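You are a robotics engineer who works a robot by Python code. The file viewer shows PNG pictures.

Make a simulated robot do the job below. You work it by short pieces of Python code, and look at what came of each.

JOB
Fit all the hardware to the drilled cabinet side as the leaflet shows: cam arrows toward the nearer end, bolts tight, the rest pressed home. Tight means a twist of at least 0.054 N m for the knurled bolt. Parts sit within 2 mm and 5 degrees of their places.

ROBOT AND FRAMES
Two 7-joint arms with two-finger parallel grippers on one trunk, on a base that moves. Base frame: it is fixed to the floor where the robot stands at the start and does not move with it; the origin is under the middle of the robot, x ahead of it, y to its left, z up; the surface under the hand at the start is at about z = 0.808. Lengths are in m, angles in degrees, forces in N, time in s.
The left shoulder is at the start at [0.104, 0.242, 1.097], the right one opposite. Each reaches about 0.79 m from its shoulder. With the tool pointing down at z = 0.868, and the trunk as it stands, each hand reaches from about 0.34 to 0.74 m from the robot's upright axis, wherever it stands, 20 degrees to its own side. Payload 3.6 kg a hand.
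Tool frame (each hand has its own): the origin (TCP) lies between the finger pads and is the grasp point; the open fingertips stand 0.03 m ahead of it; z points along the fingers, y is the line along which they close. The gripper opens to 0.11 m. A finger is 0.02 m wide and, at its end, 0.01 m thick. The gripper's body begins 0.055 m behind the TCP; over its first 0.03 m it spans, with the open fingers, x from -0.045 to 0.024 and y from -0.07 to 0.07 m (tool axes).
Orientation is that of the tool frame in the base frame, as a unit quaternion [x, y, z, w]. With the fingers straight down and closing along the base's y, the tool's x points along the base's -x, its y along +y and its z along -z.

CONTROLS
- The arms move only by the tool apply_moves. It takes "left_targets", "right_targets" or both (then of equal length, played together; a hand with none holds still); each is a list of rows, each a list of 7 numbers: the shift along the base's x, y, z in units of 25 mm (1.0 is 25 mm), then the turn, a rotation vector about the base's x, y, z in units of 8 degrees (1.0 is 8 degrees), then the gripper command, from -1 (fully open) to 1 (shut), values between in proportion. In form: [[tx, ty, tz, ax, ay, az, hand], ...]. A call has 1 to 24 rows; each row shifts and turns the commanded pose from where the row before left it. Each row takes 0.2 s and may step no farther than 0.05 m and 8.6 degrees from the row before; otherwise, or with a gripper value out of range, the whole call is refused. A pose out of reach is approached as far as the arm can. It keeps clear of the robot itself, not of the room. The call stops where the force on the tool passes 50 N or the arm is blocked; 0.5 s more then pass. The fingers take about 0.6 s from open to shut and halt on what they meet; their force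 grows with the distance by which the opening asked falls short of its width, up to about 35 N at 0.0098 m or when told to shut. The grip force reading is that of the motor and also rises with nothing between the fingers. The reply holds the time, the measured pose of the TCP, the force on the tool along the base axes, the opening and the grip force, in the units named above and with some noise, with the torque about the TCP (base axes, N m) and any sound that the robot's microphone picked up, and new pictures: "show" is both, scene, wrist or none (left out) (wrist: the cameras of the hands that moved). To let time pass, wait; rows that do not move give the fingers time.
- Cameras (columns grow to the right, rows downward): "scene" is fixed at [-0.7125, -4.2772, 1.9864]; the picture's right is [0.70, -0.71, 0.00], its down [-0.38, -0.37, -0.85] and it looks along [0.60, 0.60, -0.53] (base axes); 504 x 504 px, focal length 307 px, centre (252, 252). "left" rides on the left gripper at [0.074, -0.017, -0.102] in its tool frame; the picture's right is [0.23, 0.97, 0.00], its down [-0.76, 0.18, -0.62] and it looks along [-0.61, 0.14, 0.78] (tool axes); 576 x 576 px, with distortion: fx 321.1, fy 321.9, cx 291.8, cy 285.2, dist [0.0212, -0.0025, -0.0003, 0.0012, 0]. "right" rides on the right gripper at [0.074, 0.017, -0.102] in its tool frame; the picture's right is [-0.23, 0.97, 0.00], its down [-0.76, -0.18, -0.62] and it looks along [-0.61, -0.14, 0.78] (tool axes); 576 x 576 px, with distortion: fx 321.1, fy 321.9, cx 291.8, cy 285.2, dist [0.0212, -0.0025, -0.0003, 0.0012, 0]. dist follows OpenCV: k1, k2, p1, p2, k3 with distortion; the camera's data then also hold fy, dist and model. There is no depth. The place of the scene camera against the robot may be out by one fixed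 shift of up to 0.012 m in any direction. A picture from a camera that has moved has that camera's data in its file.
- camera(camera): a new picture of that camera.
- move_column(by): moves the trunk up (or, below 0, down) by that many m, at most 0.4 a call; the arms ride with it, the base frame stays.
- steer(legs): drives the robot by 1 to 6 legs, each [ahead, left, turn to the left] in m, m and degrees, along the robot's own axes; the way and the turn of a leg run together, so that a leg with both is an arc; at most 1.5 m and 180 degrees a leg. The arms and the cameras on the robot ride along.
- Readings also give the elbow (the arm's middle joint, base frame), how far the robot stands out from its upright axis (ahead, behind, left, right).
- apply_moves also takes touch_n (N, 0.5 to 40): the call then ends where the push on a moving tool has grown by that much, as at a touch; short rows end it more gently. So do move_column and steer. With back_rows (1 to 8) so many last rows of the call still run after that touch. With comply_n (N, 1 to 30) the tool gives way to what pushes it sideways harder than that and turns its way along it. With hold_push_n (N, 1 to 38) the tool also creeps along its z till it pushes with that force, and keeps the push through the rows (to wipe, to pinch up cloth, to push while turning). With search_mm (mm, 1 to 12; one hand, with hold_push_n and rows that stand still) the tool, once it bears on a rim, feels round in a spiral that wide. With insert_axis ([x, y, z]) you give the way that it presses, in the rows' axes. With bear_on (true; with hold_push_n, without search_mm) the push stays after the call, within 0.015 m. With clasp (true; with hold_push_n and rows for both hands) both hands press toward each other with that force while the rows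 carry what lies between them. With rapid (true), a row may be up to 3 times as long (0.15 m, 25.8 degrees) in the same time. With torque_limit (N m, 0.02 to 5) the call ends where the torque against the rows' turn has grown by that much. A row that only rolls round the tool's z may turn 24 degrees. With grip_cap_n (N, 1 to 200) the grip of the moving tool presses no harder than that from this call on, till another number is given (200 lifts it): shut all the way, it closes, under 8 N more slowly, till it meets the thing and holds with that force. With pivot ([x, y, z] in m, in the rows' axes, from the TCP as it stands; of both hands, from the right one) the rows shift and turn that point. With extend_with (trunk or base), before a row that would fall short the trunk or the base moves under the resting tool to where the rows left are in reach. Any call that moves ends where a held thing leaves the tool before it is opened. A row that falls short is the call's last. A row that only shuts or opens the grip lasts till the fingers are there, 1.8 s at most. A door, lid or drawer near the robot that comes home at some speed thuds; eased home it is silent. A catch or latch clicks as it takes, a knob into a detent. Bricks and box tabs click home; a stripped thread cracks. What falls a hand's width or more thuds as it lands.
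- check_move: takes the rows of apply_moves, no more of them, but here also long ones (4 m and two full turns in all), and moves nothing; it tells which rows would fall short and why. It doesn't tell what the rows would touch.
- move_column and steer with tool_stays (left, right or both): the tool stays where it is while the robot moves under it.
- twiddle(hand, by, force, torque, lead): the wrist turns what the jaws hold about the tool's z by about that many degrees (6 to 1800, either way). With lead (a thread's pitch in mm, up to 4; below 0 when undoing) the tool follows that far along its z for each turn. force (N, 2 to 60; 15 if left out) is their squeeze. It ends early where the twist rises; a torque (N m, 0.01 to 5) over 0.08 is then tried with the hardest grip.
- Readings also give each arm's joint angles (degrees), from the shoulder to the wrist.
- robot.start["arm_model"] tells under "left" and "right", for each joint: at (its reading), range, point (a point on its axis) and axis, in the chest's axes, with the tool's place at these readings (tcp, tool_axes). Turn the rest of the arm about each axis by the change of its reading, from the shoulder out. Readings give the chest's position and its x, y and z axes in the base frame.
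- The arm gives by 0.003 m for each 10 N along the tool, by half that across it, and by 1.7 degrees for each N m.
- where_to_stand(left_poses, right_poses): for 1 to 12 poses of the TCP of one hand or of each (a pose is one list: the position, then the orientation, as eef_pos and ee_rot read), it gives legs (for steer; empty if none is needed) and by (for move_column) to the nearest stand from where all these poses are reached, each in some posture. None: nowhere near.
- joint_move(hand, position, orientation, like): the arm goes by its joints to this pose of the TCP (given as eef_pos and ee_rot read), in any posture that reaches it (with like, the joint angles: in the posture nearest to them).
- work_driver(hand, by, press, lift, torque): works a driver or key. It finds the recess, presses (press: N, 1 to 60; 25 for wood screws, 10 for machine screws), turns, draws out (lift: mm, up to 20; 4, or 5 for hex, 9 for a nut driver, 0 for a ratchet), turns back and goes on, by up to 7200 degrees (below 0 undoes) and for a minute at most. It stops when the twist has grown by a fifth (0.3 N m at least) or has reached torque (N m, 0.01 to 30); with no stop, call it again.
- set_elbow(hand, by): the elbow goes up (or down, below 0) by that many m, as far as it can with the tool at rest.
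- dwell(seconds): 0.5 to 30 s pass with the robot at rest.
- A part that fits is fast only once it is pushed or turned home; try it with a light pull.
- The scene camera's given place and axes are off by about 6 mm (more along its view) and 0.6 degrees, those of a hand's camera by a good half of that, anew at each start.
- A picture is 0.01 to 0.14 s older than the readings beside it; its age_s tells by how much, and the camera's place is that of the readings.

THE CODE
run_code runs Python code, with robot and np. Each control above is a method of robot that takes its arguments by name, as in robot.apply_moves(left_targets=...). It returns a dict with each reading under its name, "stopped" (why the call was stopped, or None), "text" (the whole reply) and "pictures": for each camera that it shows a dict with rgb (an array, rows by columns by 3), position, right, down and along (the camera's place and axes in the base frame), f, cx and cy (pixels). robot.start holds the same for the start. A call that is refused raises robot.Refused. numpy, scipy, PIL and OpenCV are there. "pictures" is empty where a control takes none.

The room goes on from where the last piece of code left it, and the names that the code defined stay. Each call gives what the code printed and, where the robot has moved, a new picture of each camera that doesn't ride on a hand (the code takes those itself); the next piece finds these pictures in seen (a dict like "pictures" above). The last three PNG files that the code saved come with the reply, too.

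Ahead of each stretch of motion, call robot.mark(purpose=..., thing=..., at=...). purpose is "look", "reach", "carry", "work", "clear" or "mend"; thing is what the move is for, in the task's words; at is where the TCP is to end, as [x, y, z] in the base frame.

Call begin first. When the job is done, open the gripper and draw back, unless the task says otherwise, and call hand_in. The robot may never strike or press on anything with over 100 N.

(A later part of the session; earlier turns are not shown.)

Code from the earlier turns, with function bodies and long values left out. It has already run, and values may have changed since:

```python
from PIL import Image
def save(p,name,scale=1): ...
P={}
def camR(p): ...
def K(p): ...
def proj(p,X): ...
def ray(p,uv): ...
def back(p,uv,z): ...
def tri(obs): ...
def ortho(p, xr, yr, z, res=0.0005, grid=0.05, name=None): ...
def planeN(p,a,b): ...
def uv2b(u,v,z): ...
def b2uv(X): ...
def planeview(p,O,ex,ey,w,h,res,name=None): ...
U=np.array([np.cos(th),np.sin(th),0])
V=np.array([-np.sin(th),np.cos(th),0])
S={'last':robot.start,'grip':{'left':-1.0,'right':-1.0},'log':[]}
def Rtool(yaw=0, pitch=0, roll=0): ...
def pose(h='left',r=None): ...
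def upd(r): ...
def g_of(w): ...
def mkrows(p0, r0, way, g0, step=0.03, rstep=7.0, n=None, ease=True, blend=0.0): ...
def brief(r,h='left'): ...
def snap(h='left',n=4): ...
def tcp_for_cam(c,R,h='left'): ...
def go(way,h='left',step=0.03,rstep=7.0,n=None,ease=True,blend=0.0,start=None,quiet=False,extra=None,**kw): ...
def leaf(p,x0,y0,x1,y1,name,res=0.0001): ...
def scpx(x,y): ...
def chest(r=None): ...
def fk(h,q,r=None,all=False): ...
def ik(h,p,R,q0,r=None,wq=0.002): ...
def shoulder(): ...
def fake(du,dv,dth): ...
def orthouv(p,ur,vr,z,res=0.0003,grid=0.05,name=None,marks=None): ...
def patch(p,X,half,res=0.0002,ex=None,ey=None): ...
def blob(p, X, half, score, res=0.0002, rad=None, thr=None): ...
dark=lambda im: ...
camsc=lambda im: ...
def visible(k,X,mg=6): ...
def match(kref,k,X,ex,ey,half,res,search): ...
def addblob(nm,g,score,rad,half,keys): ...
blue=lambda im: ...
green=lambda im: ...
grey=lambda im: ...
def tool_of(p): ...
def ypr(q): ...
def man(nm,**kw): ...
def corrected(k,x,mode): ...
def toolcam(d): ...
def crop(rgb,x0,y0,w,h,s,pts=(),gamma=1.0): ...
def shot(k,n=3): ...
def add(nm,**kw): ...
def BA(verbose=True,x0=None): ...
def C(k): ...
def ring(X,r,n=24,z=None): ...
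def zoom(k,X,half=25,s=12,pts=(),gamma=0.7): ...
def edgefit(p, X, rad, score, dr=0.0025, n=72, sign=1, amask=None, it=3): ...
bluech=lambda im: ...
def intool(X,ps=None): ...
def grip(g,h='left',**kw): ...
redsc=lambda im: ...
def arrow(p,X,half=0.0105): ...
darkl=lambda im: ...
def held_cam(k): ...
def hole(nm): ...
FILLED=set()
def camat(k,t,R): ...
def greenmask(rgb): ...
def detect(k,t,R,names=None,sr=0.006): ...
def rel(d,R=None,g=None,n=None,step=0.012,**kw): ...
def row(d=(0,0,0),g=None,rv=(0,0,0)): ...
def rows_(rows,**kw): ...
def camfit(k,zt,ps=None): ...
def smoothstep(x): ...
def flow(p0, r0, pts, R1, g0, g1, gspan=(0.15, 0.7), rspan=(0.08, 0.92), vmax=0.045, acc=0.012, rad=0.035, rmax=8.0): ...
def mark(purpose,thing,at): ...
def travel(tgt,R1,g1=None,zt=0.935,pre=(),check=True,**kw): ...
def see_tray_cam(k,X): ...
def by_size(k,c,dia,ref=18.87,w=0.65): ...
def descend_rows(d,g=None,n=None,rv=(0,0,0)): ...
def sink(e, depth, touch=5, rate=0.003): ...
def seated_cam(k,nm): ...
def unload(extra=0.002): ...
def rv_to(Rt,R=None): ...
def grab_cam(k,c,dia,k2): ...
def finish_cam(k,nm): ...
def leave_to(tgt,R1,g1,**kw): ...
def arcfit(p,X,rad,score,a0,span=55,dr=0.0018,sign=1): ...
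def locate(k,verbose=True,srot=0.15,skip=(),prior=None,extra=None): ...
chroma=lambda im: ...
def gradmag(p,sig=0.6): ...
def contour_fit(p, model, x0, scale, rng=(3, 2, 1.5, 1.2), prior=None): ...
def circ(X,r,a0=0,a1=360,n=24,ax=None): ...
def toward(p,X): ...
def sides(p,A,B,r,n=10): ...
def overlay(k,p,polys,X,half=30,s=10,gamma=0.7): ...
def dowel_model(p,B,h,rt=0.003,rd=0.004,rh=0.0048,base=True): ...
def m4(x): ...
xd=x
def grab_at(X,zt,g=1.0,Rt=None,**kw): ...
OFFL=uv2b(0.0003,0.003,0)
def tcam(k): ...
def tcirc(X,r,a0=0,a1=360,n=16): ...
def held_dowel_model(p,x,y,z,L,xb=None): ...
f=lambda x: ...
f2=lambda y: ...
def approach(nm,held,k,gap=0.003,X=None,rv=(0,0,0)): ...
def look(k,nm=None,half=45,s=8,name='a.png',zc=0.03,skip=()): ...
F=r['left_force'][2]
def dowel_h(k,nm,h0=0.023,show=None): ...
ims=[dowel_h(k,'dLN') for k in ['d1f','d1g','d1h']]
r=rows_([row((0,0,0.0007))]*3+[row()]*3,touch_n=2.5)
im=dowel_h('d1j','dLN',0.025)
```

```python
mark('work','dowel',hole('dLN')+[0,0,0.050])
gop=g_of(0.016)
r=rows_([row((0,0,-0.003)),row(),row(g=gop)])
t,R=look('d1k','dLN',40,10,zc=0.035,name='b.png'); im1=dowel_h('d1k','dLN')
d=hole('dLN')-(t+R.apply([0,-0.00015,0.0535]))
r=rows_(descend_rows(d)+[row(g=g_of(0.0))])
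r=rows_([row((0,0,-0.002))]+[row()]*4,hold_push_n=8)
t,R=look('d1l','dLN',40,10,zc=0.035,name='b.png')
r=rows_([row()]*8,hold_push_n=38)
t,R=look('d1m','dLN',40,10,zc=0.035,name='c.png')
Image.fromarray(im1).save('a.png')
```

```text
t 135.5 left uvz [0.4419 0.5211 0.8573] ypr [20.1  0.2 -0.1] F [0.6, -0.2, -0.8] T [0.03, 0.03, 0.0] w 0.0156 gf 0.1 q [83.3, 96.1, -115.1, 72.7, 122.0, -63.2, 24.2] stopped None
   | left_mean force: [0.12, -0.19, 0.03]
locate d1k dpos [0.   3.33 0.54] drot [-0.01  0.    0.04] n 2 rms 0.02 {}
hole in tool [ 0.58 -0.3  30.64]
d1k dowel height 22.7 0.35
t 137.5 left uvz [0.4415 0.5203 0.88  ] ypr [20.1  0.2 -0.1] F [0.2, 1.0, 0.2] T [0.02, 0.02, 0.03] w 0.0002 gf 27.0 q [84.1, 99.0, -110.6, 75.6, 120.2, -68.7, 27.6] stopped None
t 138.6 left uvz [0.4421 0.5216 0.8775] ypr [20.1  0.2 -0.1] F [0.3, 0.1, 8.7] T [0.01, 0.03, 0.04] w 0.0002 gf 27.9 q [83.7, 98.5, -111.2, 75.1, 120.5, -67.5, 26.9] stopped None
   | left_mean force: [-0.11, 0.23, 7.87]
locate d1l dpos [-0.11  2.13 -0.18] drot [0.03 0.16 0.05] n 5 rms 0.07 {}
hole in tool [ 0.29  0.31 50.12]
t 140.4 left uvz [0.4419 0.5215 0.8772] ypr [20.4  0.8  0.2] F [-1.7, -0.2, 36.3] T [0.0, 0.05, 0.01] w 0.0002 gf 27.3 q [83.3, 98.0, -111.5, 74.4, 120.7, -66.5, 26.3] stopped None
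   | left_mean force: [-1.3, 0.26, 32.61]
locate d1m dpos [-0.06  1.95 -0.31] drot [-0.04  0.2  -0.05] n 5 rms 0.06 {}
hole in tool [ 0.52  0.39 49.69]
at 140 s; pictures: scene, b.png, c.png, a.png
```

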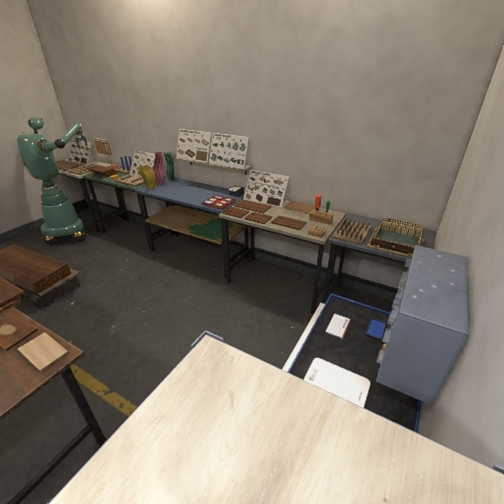

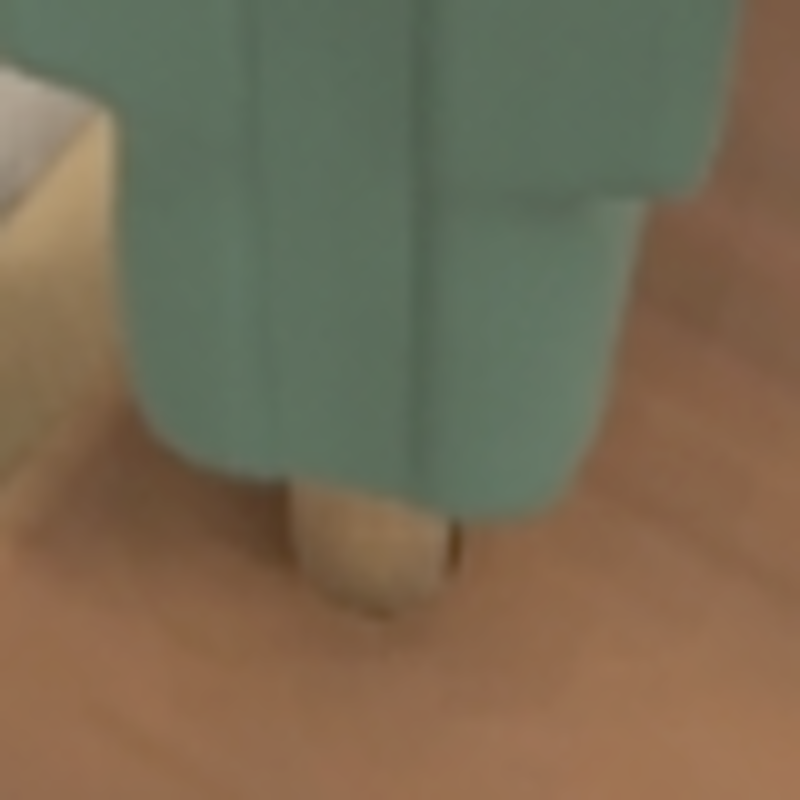

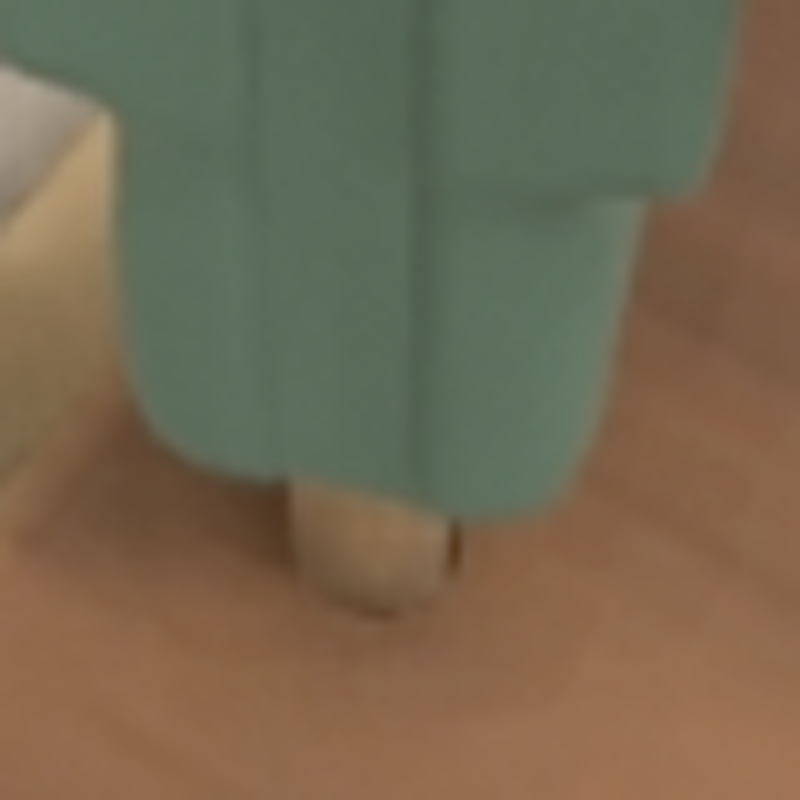

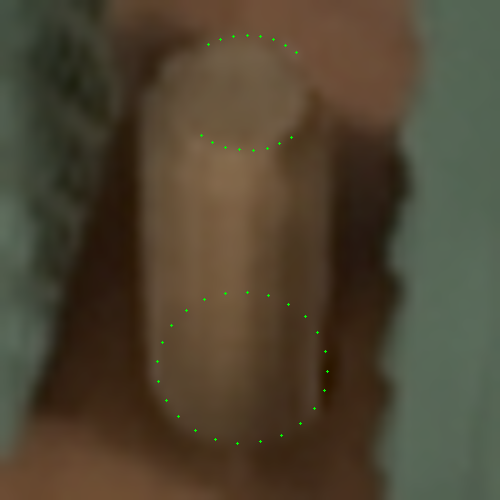

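```python
r=rows_(unload(0.0015)+[row(g=gop)])
t,R=look('d1n','dLN',40,10,zc=0.035,name='b.png')
d=hole('dLN')-(t+R.apply([0,-0.00015,0.040]))
r=rows_(descend_rows(d)+[row(),row(g=1.0)],grip_cap_n=12)
t,R=look('d1o','dLN',40,10,zc=0.035,name='b.png'); im1=dowel_h('d1o','dLN')
r=rows_([row((0,0,0.0007))]*3+[row()]*3,touch_n=2.5)
t,R=look('d1p','dLN',40,10,zc=0.035,name='c.png'); im2=dowel_h('d1p','dLN',0.024)
Image.fromarray(np.hstack([im1,im2])).save('a.png')
```

```text
t 141.3 left uvz [0.4418 0.5202 0.874 ] ypr [20.4  0.1  0.1] F [0.9, 0.2, 0.0] T [0.0, -0.06, -0.03] w 0.0159 gf 0.2 q [83.0, 98.5, -110.9, 75.3, 120.4, -67.1, 27.1] stopped None
locate d1n dpos [-0.16  3.55  1.25] drot [-0.02  0.12 -0.09] n 3 rms 0.06 {}
hole in tool [-0.1   0.17 48.05]
t 142.7 left uvz [0.4411 0.5225 0.8682] ypr [20.2  0.1  0.1] F [-0.6, 0.5, 1.2] T [0.01, 0.02, -0.03] w 0.0071 gf 10.6 q [82.4, 97.4, -112.1, 74.0, 121.2, -65.3, 25.8] stopped None
   | left_mean force: [0.25, -0.16, 0.2]
locate d1o dpos [ 0.65  2.16 -0.25] drot [0.05 0.21 0.13] n 3 rms 0.02 {}
hole in tool [ 0.32 -0.76 40.75]
d1o dowel height 23.39 0.25
t 144.1 left uvz [0.4414 0.521  0.8681] ypr [20.2  0.1  0.1] F [-0.3, 0.4, 0.5] T [0.0, 0.01, 0.0] w 0.0071 gf 10.6 q [82.4, 97.6, -111.8, 74.3, 121.0, -65.6, 26.1] stopped None
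   | left_mean force: [-0.15, -0.3, -0.52]
locate d1p dpos [0.39 3.35 1.05] drot [-0.    0.25  0.13] n 3 rms 0.06 {}
hole in tool [ 0.19 -0.4  41.95]
d1p dowel height 24.4 0.19
at 144 s; pictures: scene, b.png, c.png, a.png
```

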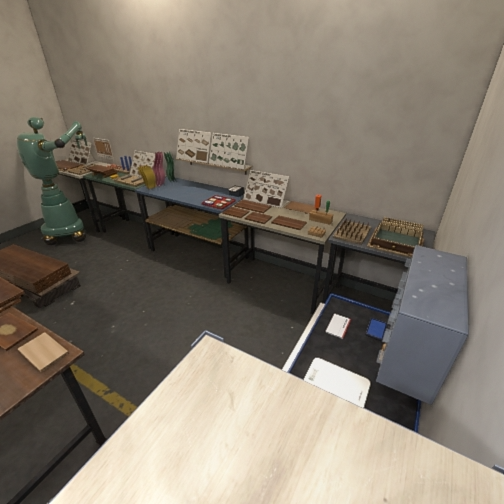

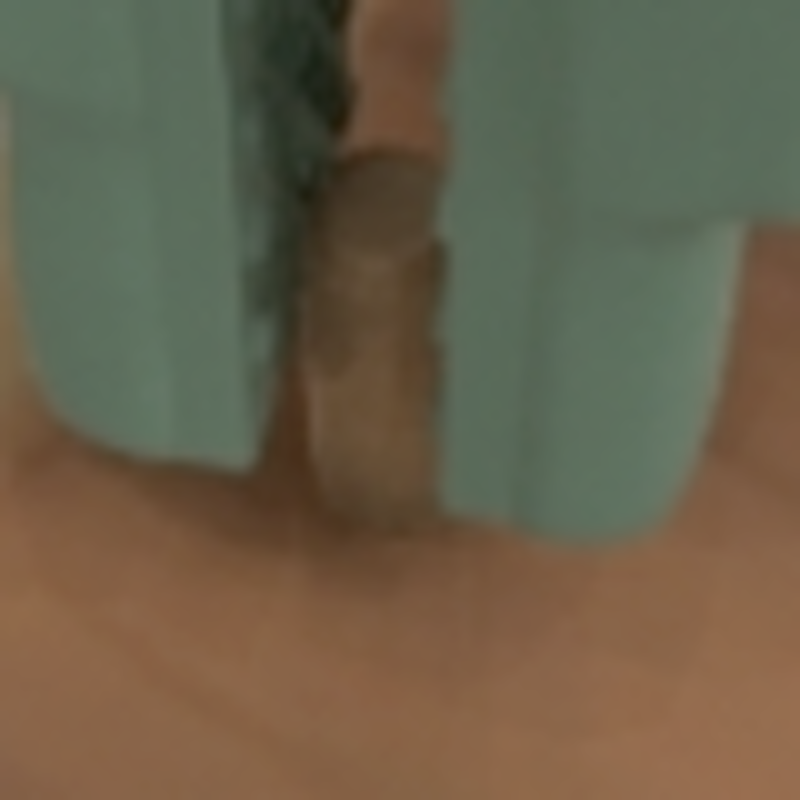

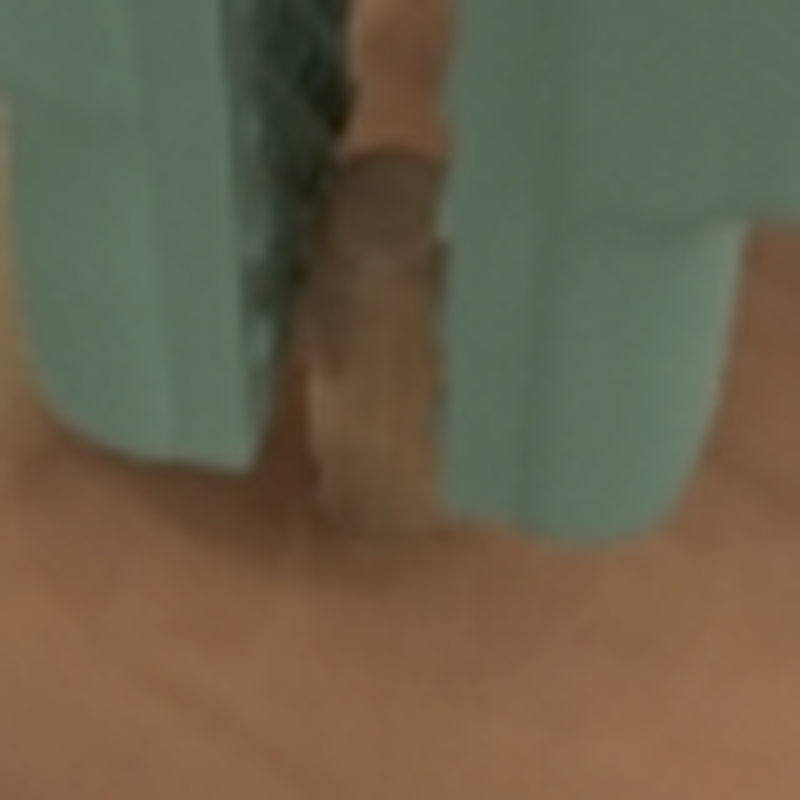

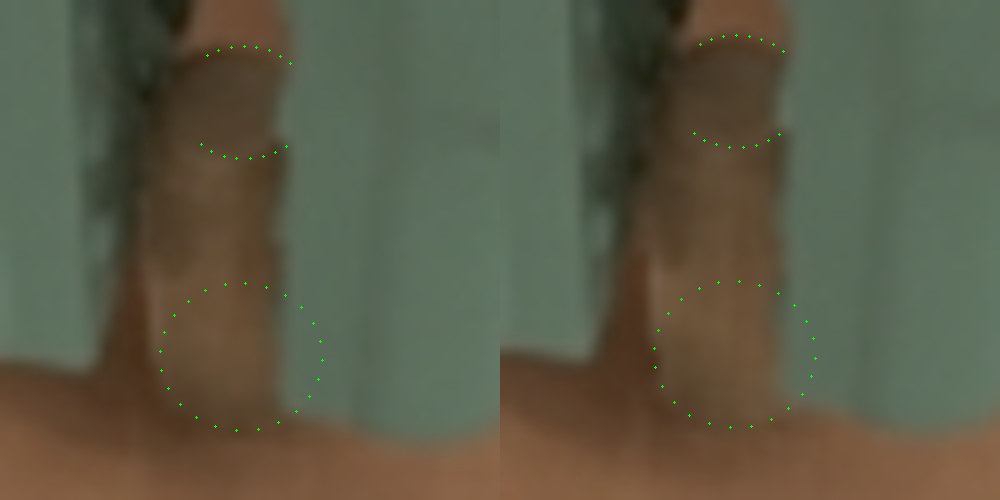

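```python
mark('mend','dowel',hole('dLN')+[0,0,0.040])
r=rows_([row(g=1.0)]+descend_rows((0,0,0.016)),grip_cap_n=200)
t,R=look('d1q','dLN',40,10,zc=0.035,name='b.png')
p=tcam('d1q'); f=lambda x:held_dowel_model(p,x[0],x[1],0.0178,0.0334,x[2])
x,e=contour_fit(p,f,[0,0,0.0],np.array([1e-3]*3),rng=(4,3,2,1.5)); print(np.round(x*1000,2),e)
Image.fromarray(overlay('d1q',p,f(x),[0,0,0.035],35,10)).save('a.png')
```

```text
t 145.3 left uvz [0.441  0.5214 0.8845] ypr [20.2  0.1  0.1] F [0.4, 0.1, 1.4] T [-0.03, 0.01, 0.03] w 0.0071 gf 11.2 q [82.9, 99.5, -108.7, 76.2, 120.1, -69.5, 28.3] stopped None
locate d1q dpos [0.61 2.7  0.93] drot [-0.01  0.18  0.13] n 4 rms 0.03 {}
hole in tool [-4.000e-02 -2.700e-01  5.822e+01]
[ 0.12 -0.43  0.45] 0.18417366431252608
at 145 s; pictures: scene, b.png, a.png
```

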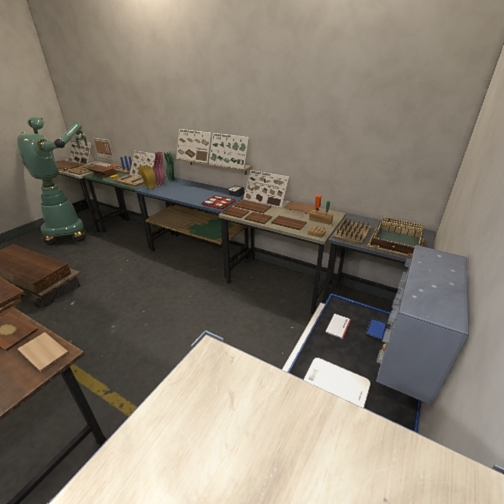

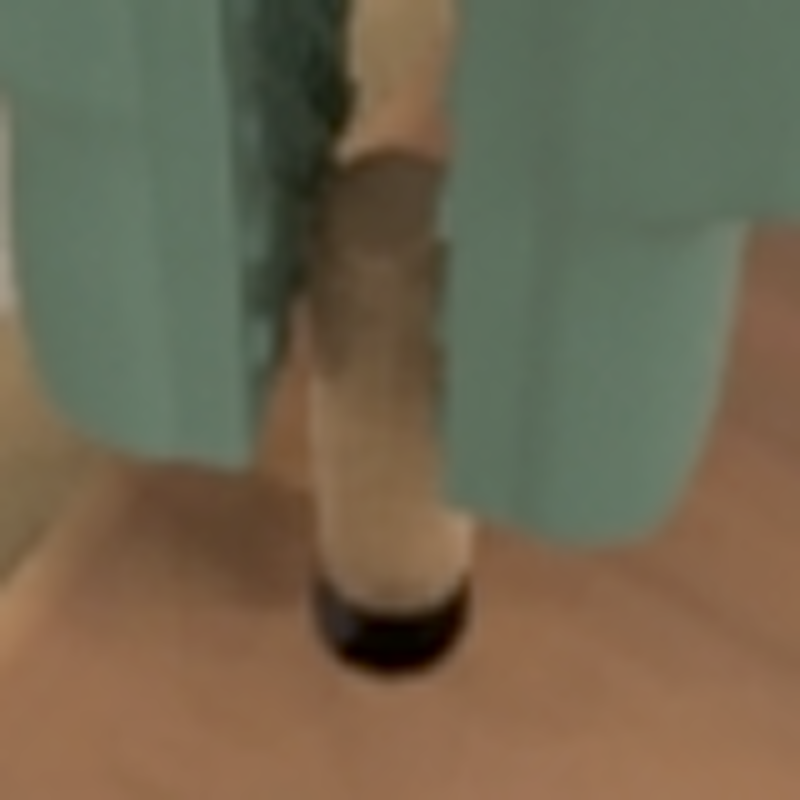

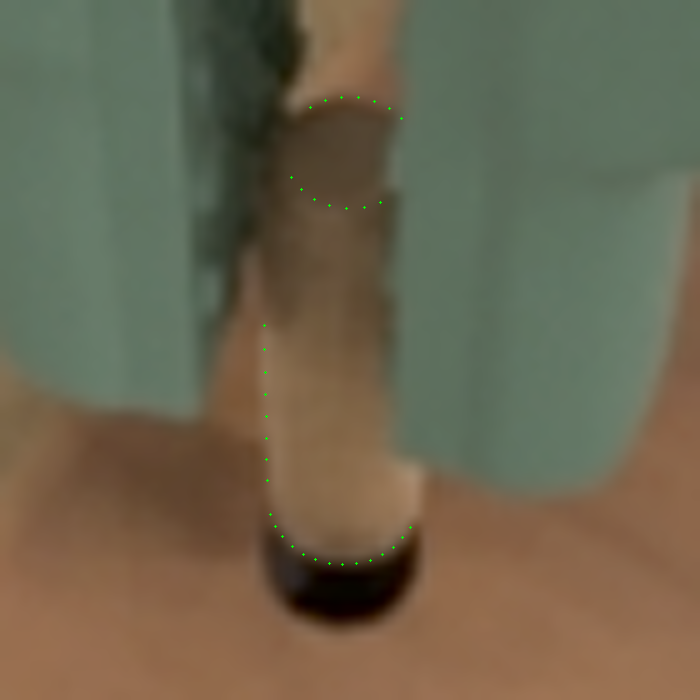

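```python
held=np.array([0.00045,-0.00043,0.0523]); e=hole('dLN')-(t+R.apply(held)); print(b2uv(e)*1000)
r=sink(e,-e[2]+0.013,touch=2.5,rate=0.0015)
t,R=look('d1r','dLN',40,10,zc=0.035,name='b.png')
```

```text
[ 0.38920414  0.33704187 -5.92486282]
t 147.5 left uvz [0.4414 0.5222 0.8784] ypr [20.2  0.   0.1] F [-0.2, -0.4, -0.3] T [-0.02, 0.0, 0.0] w 0.0071 gf 10.1 q [82.2, 98.4, -109.9, 75.0, 120.7, -67.6, 27.1] stopped stopped in row 9 (left hand): the force on the tool changed by as much as was asked; the commanded pose now lies on the row's line, as far along as the tool got
   | stopped in row 9 (left hand): the force on the tool changed by as much as was asked; the commanded pose now lies on the row's line, as far along as the tool got
locate d1r dpos [ 1.12  2.34 -0.71] drot [0.02 0.13 0.14] n 4 rms 0.02 {}
hole in tool [ 0.97 -0.39 50.49]
at 148 s; pictures: scene, b.png
```

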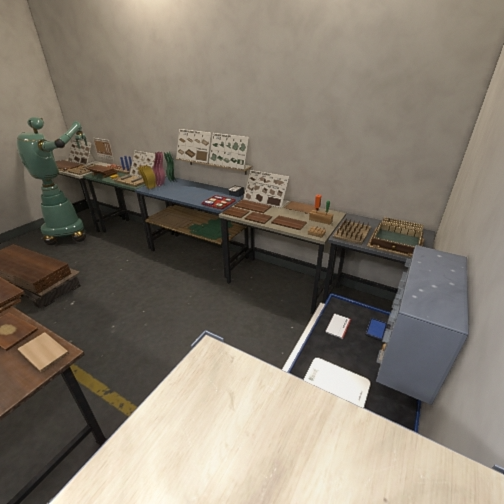

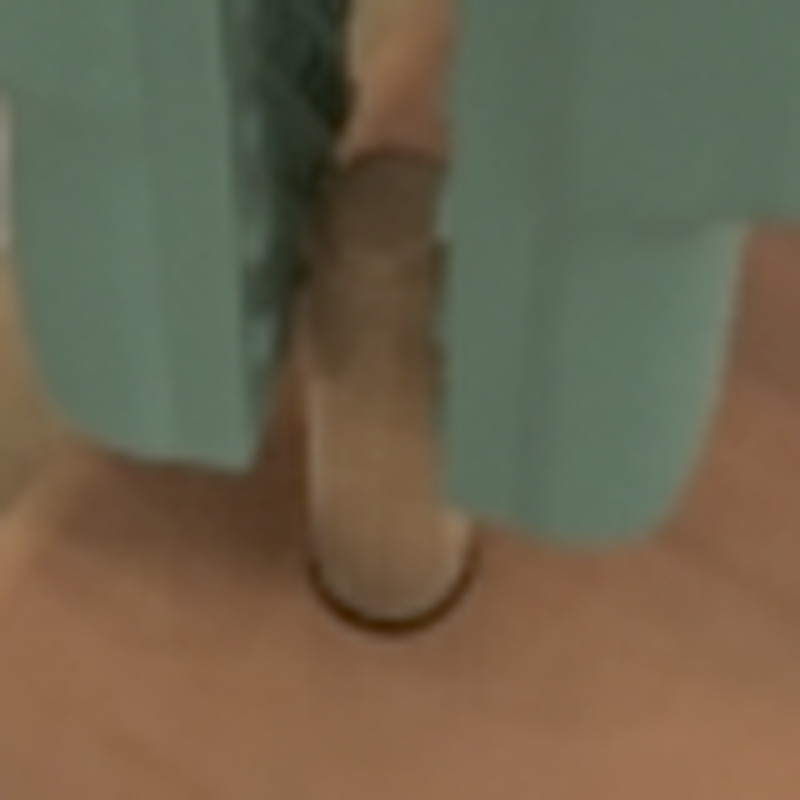

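```python
e=hole('dLN')-(t+R.apply(held)); print(b2uv(e)*1000)
r=sink(e,0.012,touch=2.5,rate=0.0015)
t,R=look('d1s','dLN',40,10,zc=0.035,name='b.png')
```

```text
[-0.49479502 -0.14835206  1.8114142 ]
t 149.8 left uvz [0.442  0.5221 0.8672] ypr [20.2  0.   0.1] F [-0.3, 0.7, 1.0] T [-0.04, 0.03, 0.02] w 0.0071 gf 10.6 q [81.3, 97.3, -111.3, 74.0, 121.3, -65.2, 25.8] stopped stopped in row 9 (left hand): the force on the tool changed by as much as was asked; the commanded pose now lies on the row's line, as far along as the tool got
   | stopped in row 9 (left hand): the force on the tool changed by as much as was asked; the commanded pose now lies on the row's line, as far along as the tool got
locate d1s dpos [-0.24  2.51  0.45] drot [-0.02  0.1   0.18] n 3 rms 0.05 {}
hole in tool [ 0.27 -0.6  40.45]
at 150 s; pictures: scene, b.png
```

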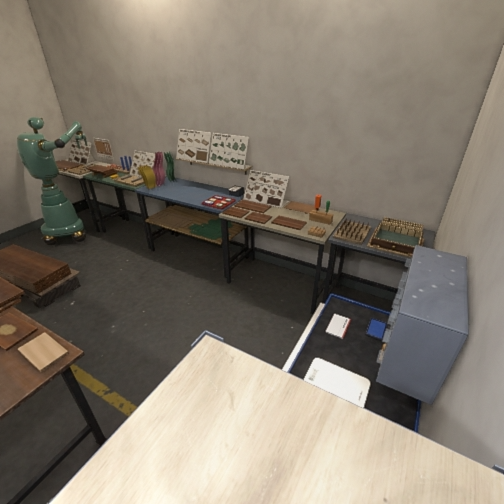

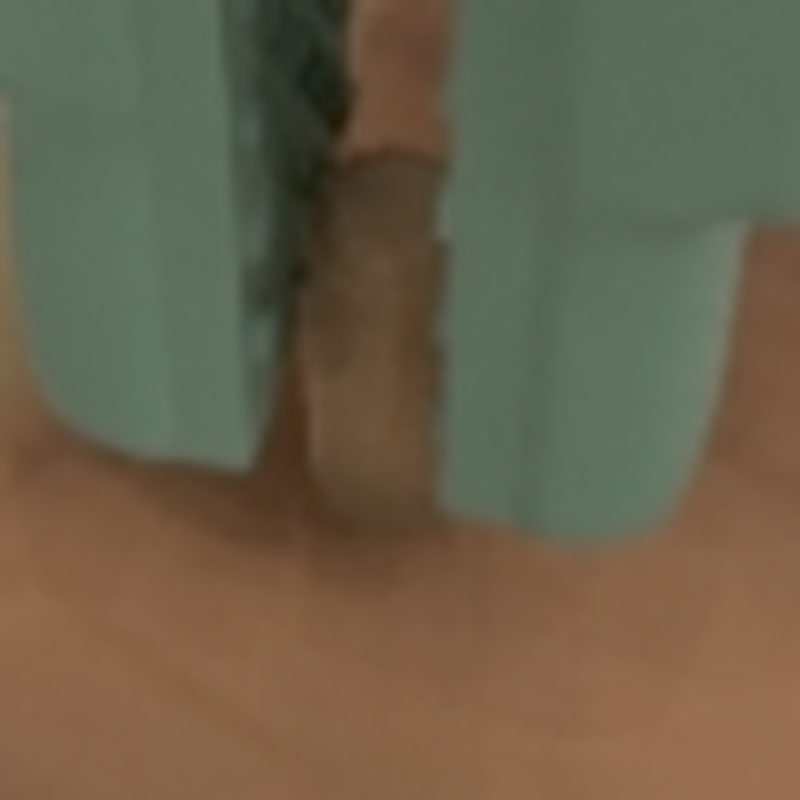

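```python
mark('work','dowel',pose()[0])
r=rows_([row(g=g_of(0.012)),row(g=1.0)],grip_cap_n=200)
r=rows_([row()]*7,hold_push_n=18)
F=r['left_force'][2]
r=rows_([row((0,0,(F-2.5)*0.00036))]+[row()]*3)
r=rows_([row(g=g_of(0.012)),row(g=1.0),row(),row()],grip_cap_n=3)
t,R=look('d1t','dLN',40,10,zc=0.035,name='b.png'); im1=dowel_h('d1t','dLN')
r=rows_([row((0,0,0.001))]*4+[row()]*2)
t,R=look('d1u','dLN',40,10,zc=0.035,name='c.png'); im2=dowel_h('d1u','dLN',0.025)
Image.fromarray(np.hstack([im1,im2])).save('a.png')
```

```text
t 150.8 left uvz [0.4418 0.5222 0.8671] ypr [20.2  0.   0.1] F [0.7, 0.2, 0.6] T [0.01, 0.02, -0.01] w 0.0065 gf 34.8 q [81.3, 97.3, -111.3, 74.0, 121.4, -65.2, 25.7] stopped None
   | left_mean force: [0.02, 0.05, 0.37]
t 152.4 left uvz [0.4421 0.5216 0.8668] ypr [20.2  0.2  0.2] F [-0.5, 0.2, 18.0] T [0.02, 0.03, -0.01] w 0.0065 gf 35.3 q [81.0, 96.9, -111.4, 73.5, 121.6, -64.8, 25.4] stopped None
   | left_mean force: [-0.95, -0.23, 16.17]
t 153.3 left uvz [0.4421 0.5219 0.867 ] ypr [20.2  0.1  0.2] F [0.5, 0.2, 3.3] T [-0.01, -0.01, -0.01] w 0.0065 gf 35.5 q [80.9, 97.2, -111.0, 73.9, 121.4, -65.1, 25.8] stopped None
   | left_mean force: [0.2, -0.37, 3.36]
t 155.5 left uvz [0.4417 0.5218 0.8659] ypr [20.2 -0.  -0.1] F [0.2, -0.4, 0.7] T [0.0, -0.01, -0.02] w 0.0072 gf 6.0 q [80.8, 97.0, -111.2, 73.6, 122.0, -64.9, 25.1] stopped None
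   | left_mean force: [0.04, 0.11, 0.99]
locate d1t dpos [-0.08  2.69  0.6 ] drot [-0.02 -0.    0.09] n 2 rms 0.02 {}
hole in tool [ 0.17 -0.4  39.3 ]
d1t dowel height 23.27 0.22
t 156.8 left uvz [0.4421 0.522  0.8703] ypr [20.2 -0.  -0.1] F [-0.5, -1.4, 0.6] T [-0.01, -0.04, 0.03] w 0.0073 gf 4.3 q [80.9, 97.5, -110.6, 74.0, 121.8, -65.7, 25.6] stopped None
   | left_mean force: [0.34, -0.25, 0.2]
locate d1u dpos [-0.51  2.59 -0.05] drot [0.05 0.27 0.11] n 3 rms 0.03 {}
hole in tool [-3.000e-02 -6.500e-01  4.305e+01]
d1u dowel height 26.8 0.19
at 157 s; pictures: scene, b.png, c.png, a.png
```

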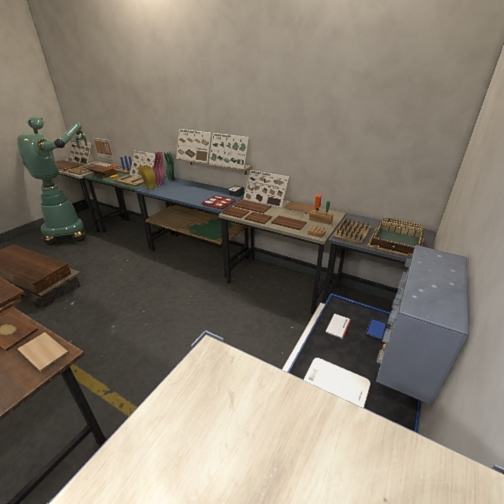

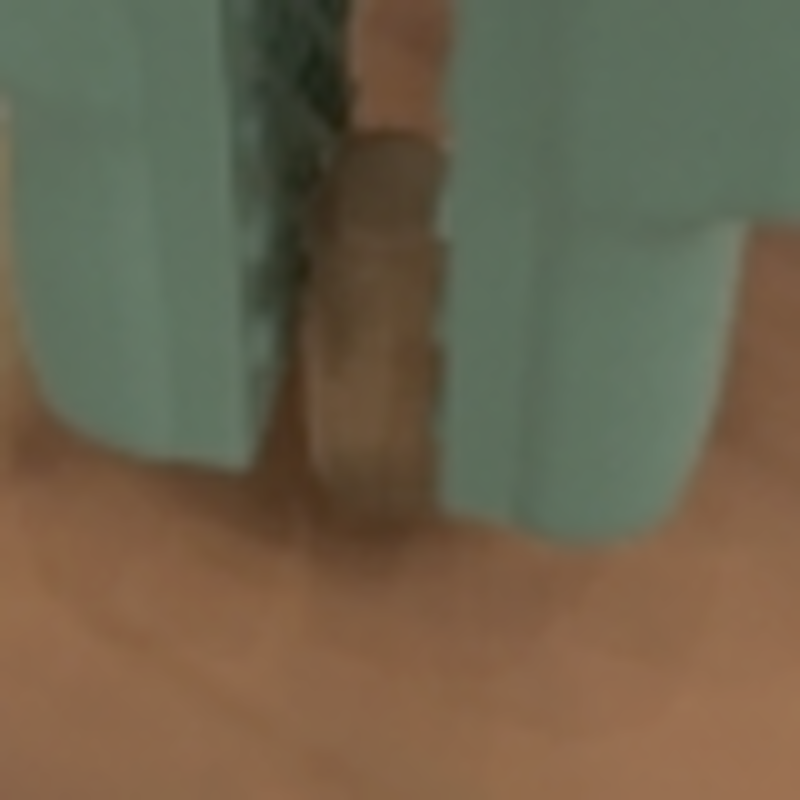

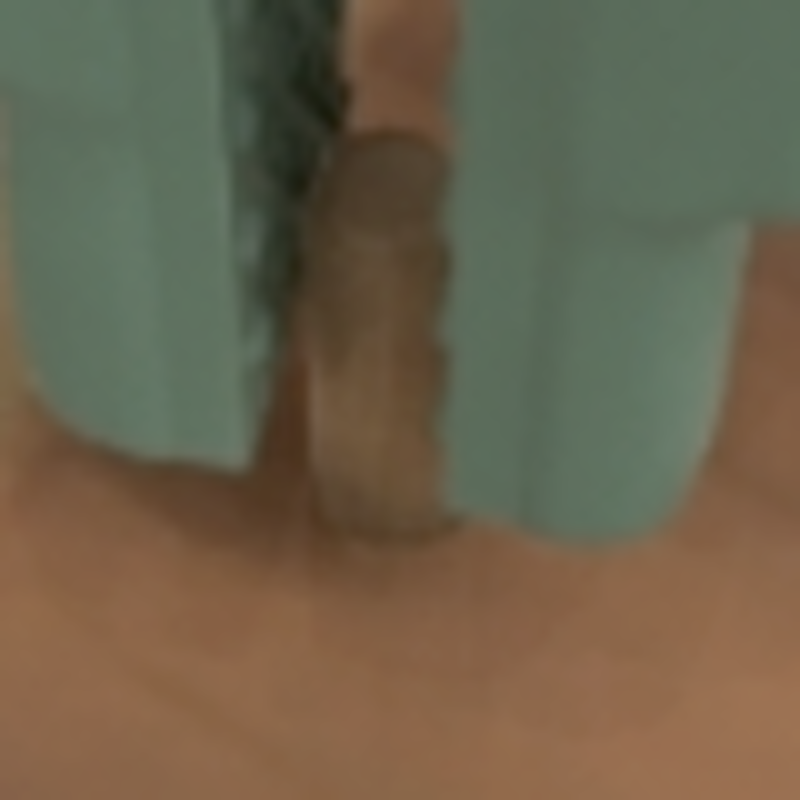

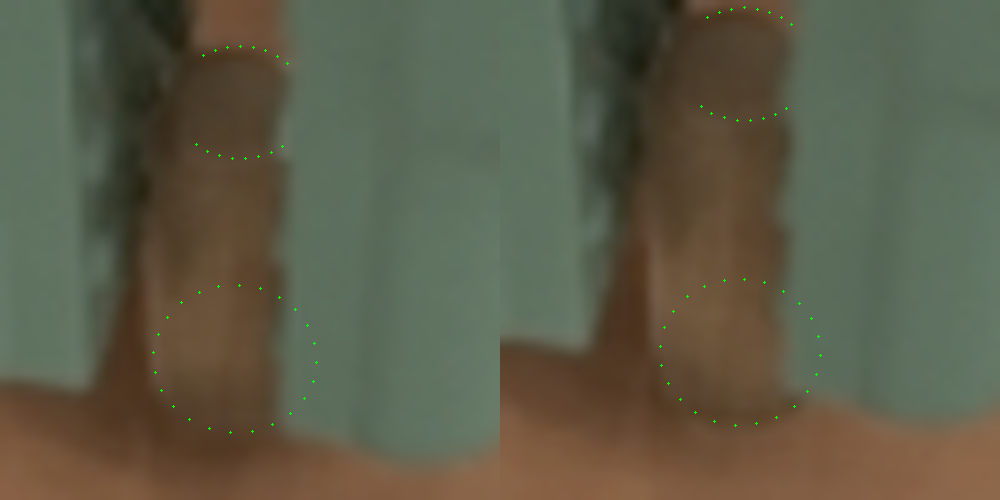

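```python
r=rows_([row((0,0,-0.002))]*2+[row((0,0,-0.001)),row()])
r=rows_([row(g=g_of(0.018))],grip_cap_n=200)
t,R=look('d1v','dLN',40,10,zc=0.035,name='b.png'); im1=dowel_h('d1v','dLN'); FILLED.add('dLN')
mark('reach','dowel',uv2b(0.4137,-0.080,0.858))
r=travel(uv2b(0.4137,-0.0802,0.887),Rtool(-20),g_of(0.022))
def see_dowel(k,i):
    shot(k); p=C(k)
    def m(x):
        out=[]
        for j in range(4):
            B=uv2b(x[0],x[1],x[2])-0.04*j*(V*np.cos(x[3])+U*np.sin(x[3])); uv=proj(p,B)[0]
            if not(15<uv[0]<560): continue
            if j>=i: out+=dowel_model(p,B,0.02263,0.00287,0.00381,0.00469)
            else: out.append(circ(B,0.00469,n=30))
        return out
    best=None
    for du in(-0.0015,0,0.0015):
        for dv in(-0.0015,0,0.0015):
            x,e=contour_fit(p,m,[xd[0]+du,xd[1]+dv,xd[2],xd[3]],np.array([1e-3]*3+[1e-2]),rng=(4,3,2,1.5,1.2),prior=(xd[:4],np.array([0.003,0.003,0.0015,0.005])))
            if best is None or e<best[1]: best=(x,e)
    x,e=best
    T=uv2b(x[0],x[1],x[2]+0.02263)-0.04*i*(V*np.cos(x[3])+U*np.sin(x[3])); print(np.round(x*1000,2),round(e,2),'top in tool',np.round(intool(T)*1000,2))
    Image.fromarray(np.hstack([overlay(k,p,m(x),uv2b(x[0],x[1]-0.04*j,x[2]+0.01),22,8) for j in range(4)])).save('a.png')
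    return T
T=see_dowel('d2a',1)
```

```text
t 157.7 left uvz [0.4427 0.5216 0.8651] ypr [20.2 -0.  -0.1] F [0.2, 0.8, 3.4] T [0.0, -0.01, 0.02] w 0.0073 gf 4.2 q [80.6, 96.9, -111.1, 73.5, 122.0, -64.8, 25.1] stopped None
t 158.5 left uvz [0.4409 0.5216 0.8646] ypr [20.2 -0.  -0.1] F [0.4, -0.4, 0.0] T [0.04, 0.01, 0.0] w 0.0183 gf 0.0 q [80.5, 97.0, -111.2, 73.5, 122.1, -64.6, 24.9] stopped None
   | left_mean force: [0.06, 0.16, 0.92]
locate d1v dpos [0.39 3.22 0.62] drot [-0.02 -0.01  0.04] n 2 rms 0.01 {}
hole in tool [-1.000e-02 -8.200e-01  3.802e+01]
d1v dowel height 23.36 0.21
t 162.8 left uvz [ 0.4139 -0.0799  0.8881] ypr [-20.3   0.1   0.1] F [1.1, -0.4, -0.8] T [0.0, 0.04, 0.03] w 0.0218 gf 0.1 q [79.4, 32.6, -97.8, 114.5, 98.9, -97.2, 109.4] stopped None
[413.09 -40.31 821.46   2.36] 0.1 top in tool [ 0.8  -0.77 44.01]
at 163 s; pictures: scene, b.png, a.png
```

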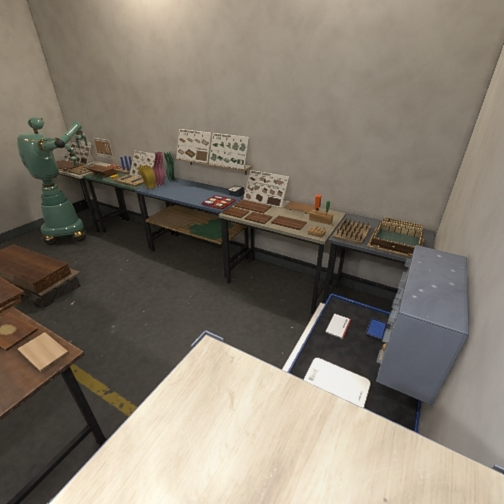

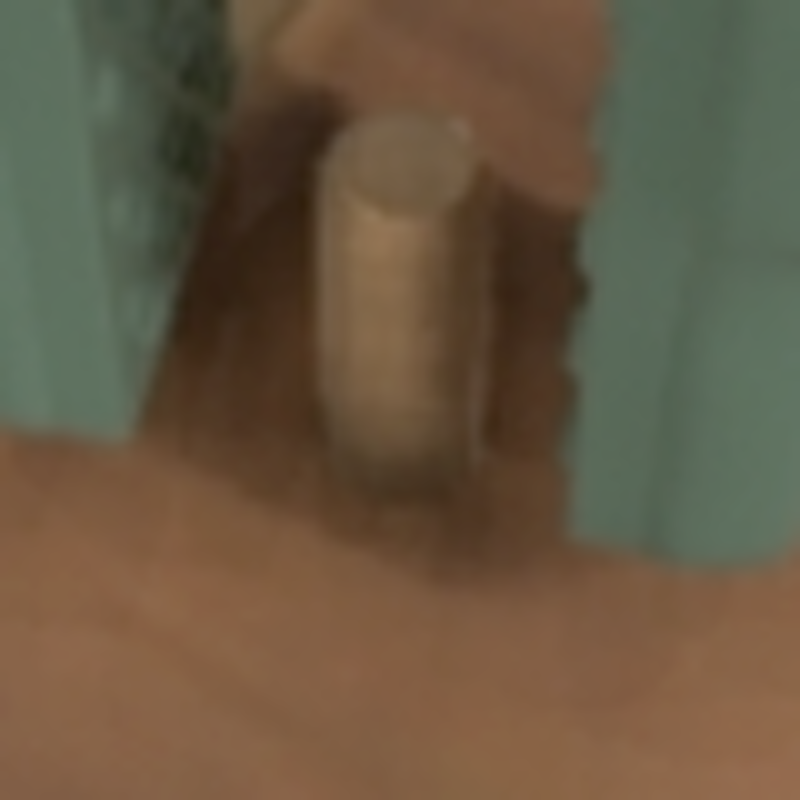

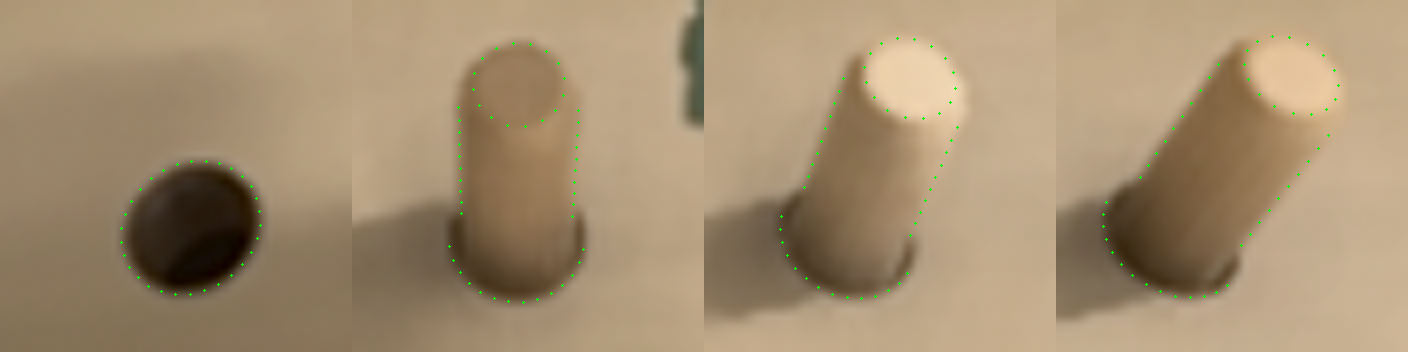

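```python
def carry_dowel(T,nm,k,yaw,off):
    r=grab_at(T,0.0152); assert 0.005<r['left_width']<0.009 and r['left_finger_force']>25
    mark('carry','dowel',hole(nm)+[0,0,0.038])
    r=travel(hole(nm)+[0,0,0.071]-off,Rtool(yaw),zt=0.94)
    shot(k); S['k']=k; t,R=locate(k); print('hole in tool',np.round(intool(hole(nm),(t,R))*1000,2),list(P[k]['det']))
    p=tcam(k); f=lambda x:held_dowel_model(p,x[0],x[1],0.0152,0.0334,x[2])
    x,e=contour_fit(p,f,[0,0,0.0],np.array([1e-3]*3),rng=(4,3,2,1.5)); print('top x, y, bottom x',np.round(x*1000,2),e)
    Image.fromarray(overlay(k,p,f(x),[0,0,0.038],40,10)).save('a.png')
    return np.array([x[2],x[1],0.0497])
held=carry_dowel(T,'dLF','d2c',0,OFFL)
```

```text
t 164.5 left uvz [ 0.4117 -0.0803  0.8577] ypr [-20.3  -0.    0. ] F [-0.4, 0.6, 0.8] T [0.0, 0.0, 0.0] w 0.0065 gf 35.2 q [75.6, 31.7, -98.5, 111.6, 94.1, -94.7, 107.3] stopped None
   | left_mean force: [-0.22, 0.15, 0.06]
t 168.9 left uvz [0.5056 0.5228 0.8982] ypr [ 0.1  0.1 -0.1] F [-0.4, 0.1, -0.6] T [0.03, -0.02, -0.02] w 0.0065 gf 35.0 q [71.2, 88.5, -92.5, 61.1, 125.8, -77.1, 6.7] stopped None
locate d2c dpos [0.01 2.55 1.28] drot [-0.01  0.01 -0.08] n 4 rms 0.03 {}
hole in tool [ 7.000e-02 -1.190e+00  7.228e+01] ['dLF', 'pF1', 'pF2', 'pF3']
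top x, y, bottom x [-0.23 -0.    0.2 ] 0.09471481323431655
at 169 s; pictures: scene, a.png
```

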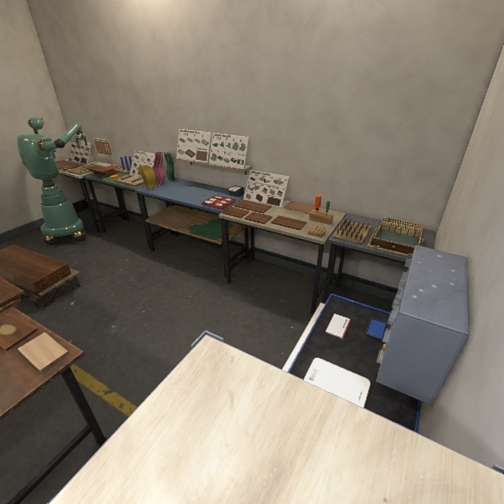

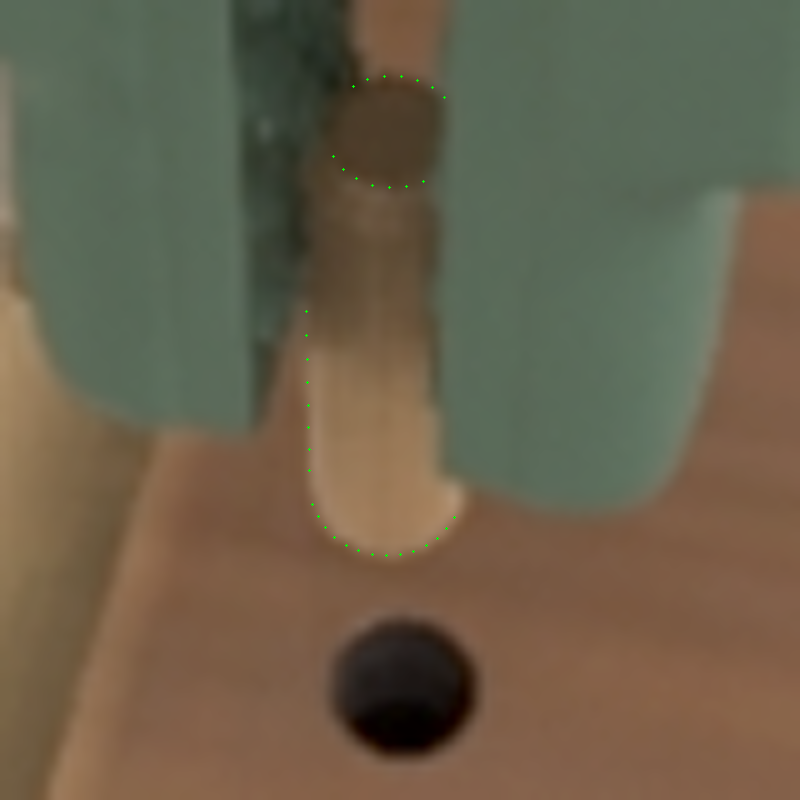

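```python
def press_dowel(nm,held,k):
    e=approach(nm,held,k+'d')
    mark('work','dowel',hole(nm)+[0,0,0.038])
    r=sink(e,-e[2]+0.0125,touch=8,rate=0.003)
    t,R=look(k+'e',nm,40,10,zc=0.035,name='b.png'); return intool(hole(nm),(t,R))[2]
held[0]=0.0001
z=press_dowel('dLF',held,'d2')
```

```text
t 169.7 left uvz [0.507  0.5196 0.8797] ypr [ 0.1  0.1 -0.1] F [-0.4, 0.0, -0.2] T [0.01, 0.05, 0.0] w 0.0065 gf 35.1 q [68.8, 86.5, -93.7, 59.1, 126.7, -73.4, 4.6] stopped None
locate d2d dpos [-0.37  3.95  0.47] drot [-0.02 -0.03  0.07] n 3 rms 0.03 {}
left to go [-1.    0.56 -3.27]
t 171.4 left uvz [0.5057 0.5215 0.8645] ypr [ 0.1 -0.  -0.1] F [-0.9, -0.4, 1.2] T [-0.01, 0.08, 0.0] w 0.0065 gf 35.2 q [66.8, 84.8, -94.5, 56.9, 128.0, -70.8, 2.4] stopped None
locate d2e dpos [0.41 2.66 0.46] drot [-0.   -0.01  0.05] n 3 rms 0.03 {}
hole in tool [ 0.44 -0.12 37.76]
at 171 s; pictures: scene, b.png
```

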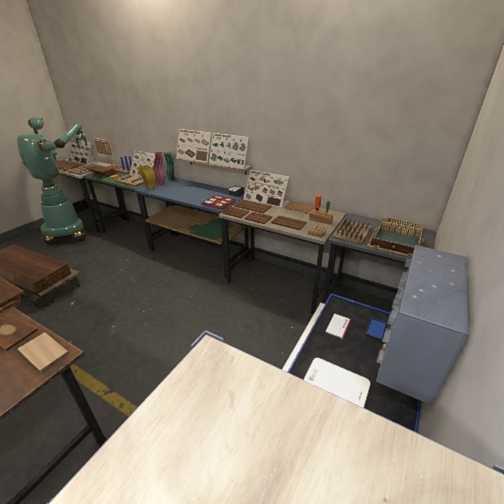

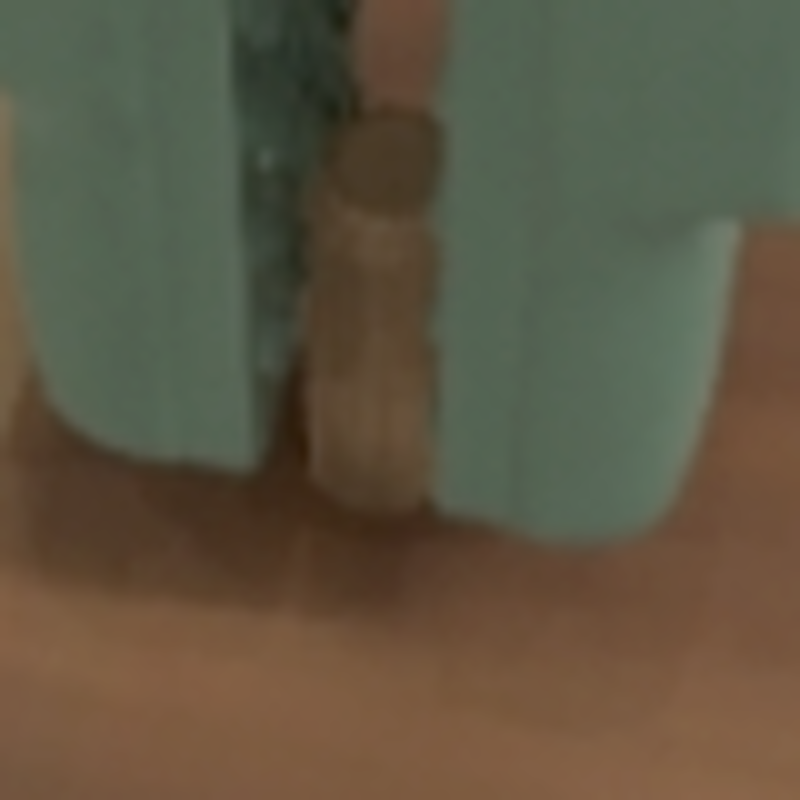

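```python
r=rows_([row()]*6,hold_push_n=18)
t,R=look('d2f','dLF',40,10,zc=0.035,name='b.png')
F=r['left_force'][2]
r=rows_([row((0,0,F*0.00036)),row((0,0,0.0007)),row((0,0,0.0007))]+[row()]*3)
t,R=look('d2g','dLF',40,10,zc=0.035,name='c.png')
```

```text
t 172.7 left uvz [0.5054 0.5215 0.8644] ypr [ 0.1  0.3 -0.2] F [-1.1, -0.9, 17.6] T [-0.04, 0.04, 0.0] w 0.0065 gf 35.0 q [66.4, 84.5, -94.4, 56.3, 128.2, -70.4, 1.8] stopped None
   | left_mean force: [-0.16, -0.24, 14.67]
locate d2f dpos [ 0.68  2.75 -0.3 ] drot [0.05 0.02 0.06] n 3 rms 0.03 {}
hole in tool [ 0.69 -0.18 36.9 ]
t 174.0 left uvz [0.5051 0.5212 0.8645] ypr [ 0.   0.2 -0.1] F [0.5, 1.0, 1.2] T [0.02, -0.01, 0.01] w 0.0065 gf 35.2 q [66.5, 85.1, -94.2, 57.4, 127.6, -70.5, 2.5] stopped None
   | left_mean force: [0.51, 0.73, 1.17]
locate d2g dpos [ 0.68  2.67 -0.43] drot [-0.02  0.    0.06] n 3 rms 0.02 {}
hole in tool [ 0.33  0.26 36.87]
at 174 s; pictures: scene, b.png, c.png
```

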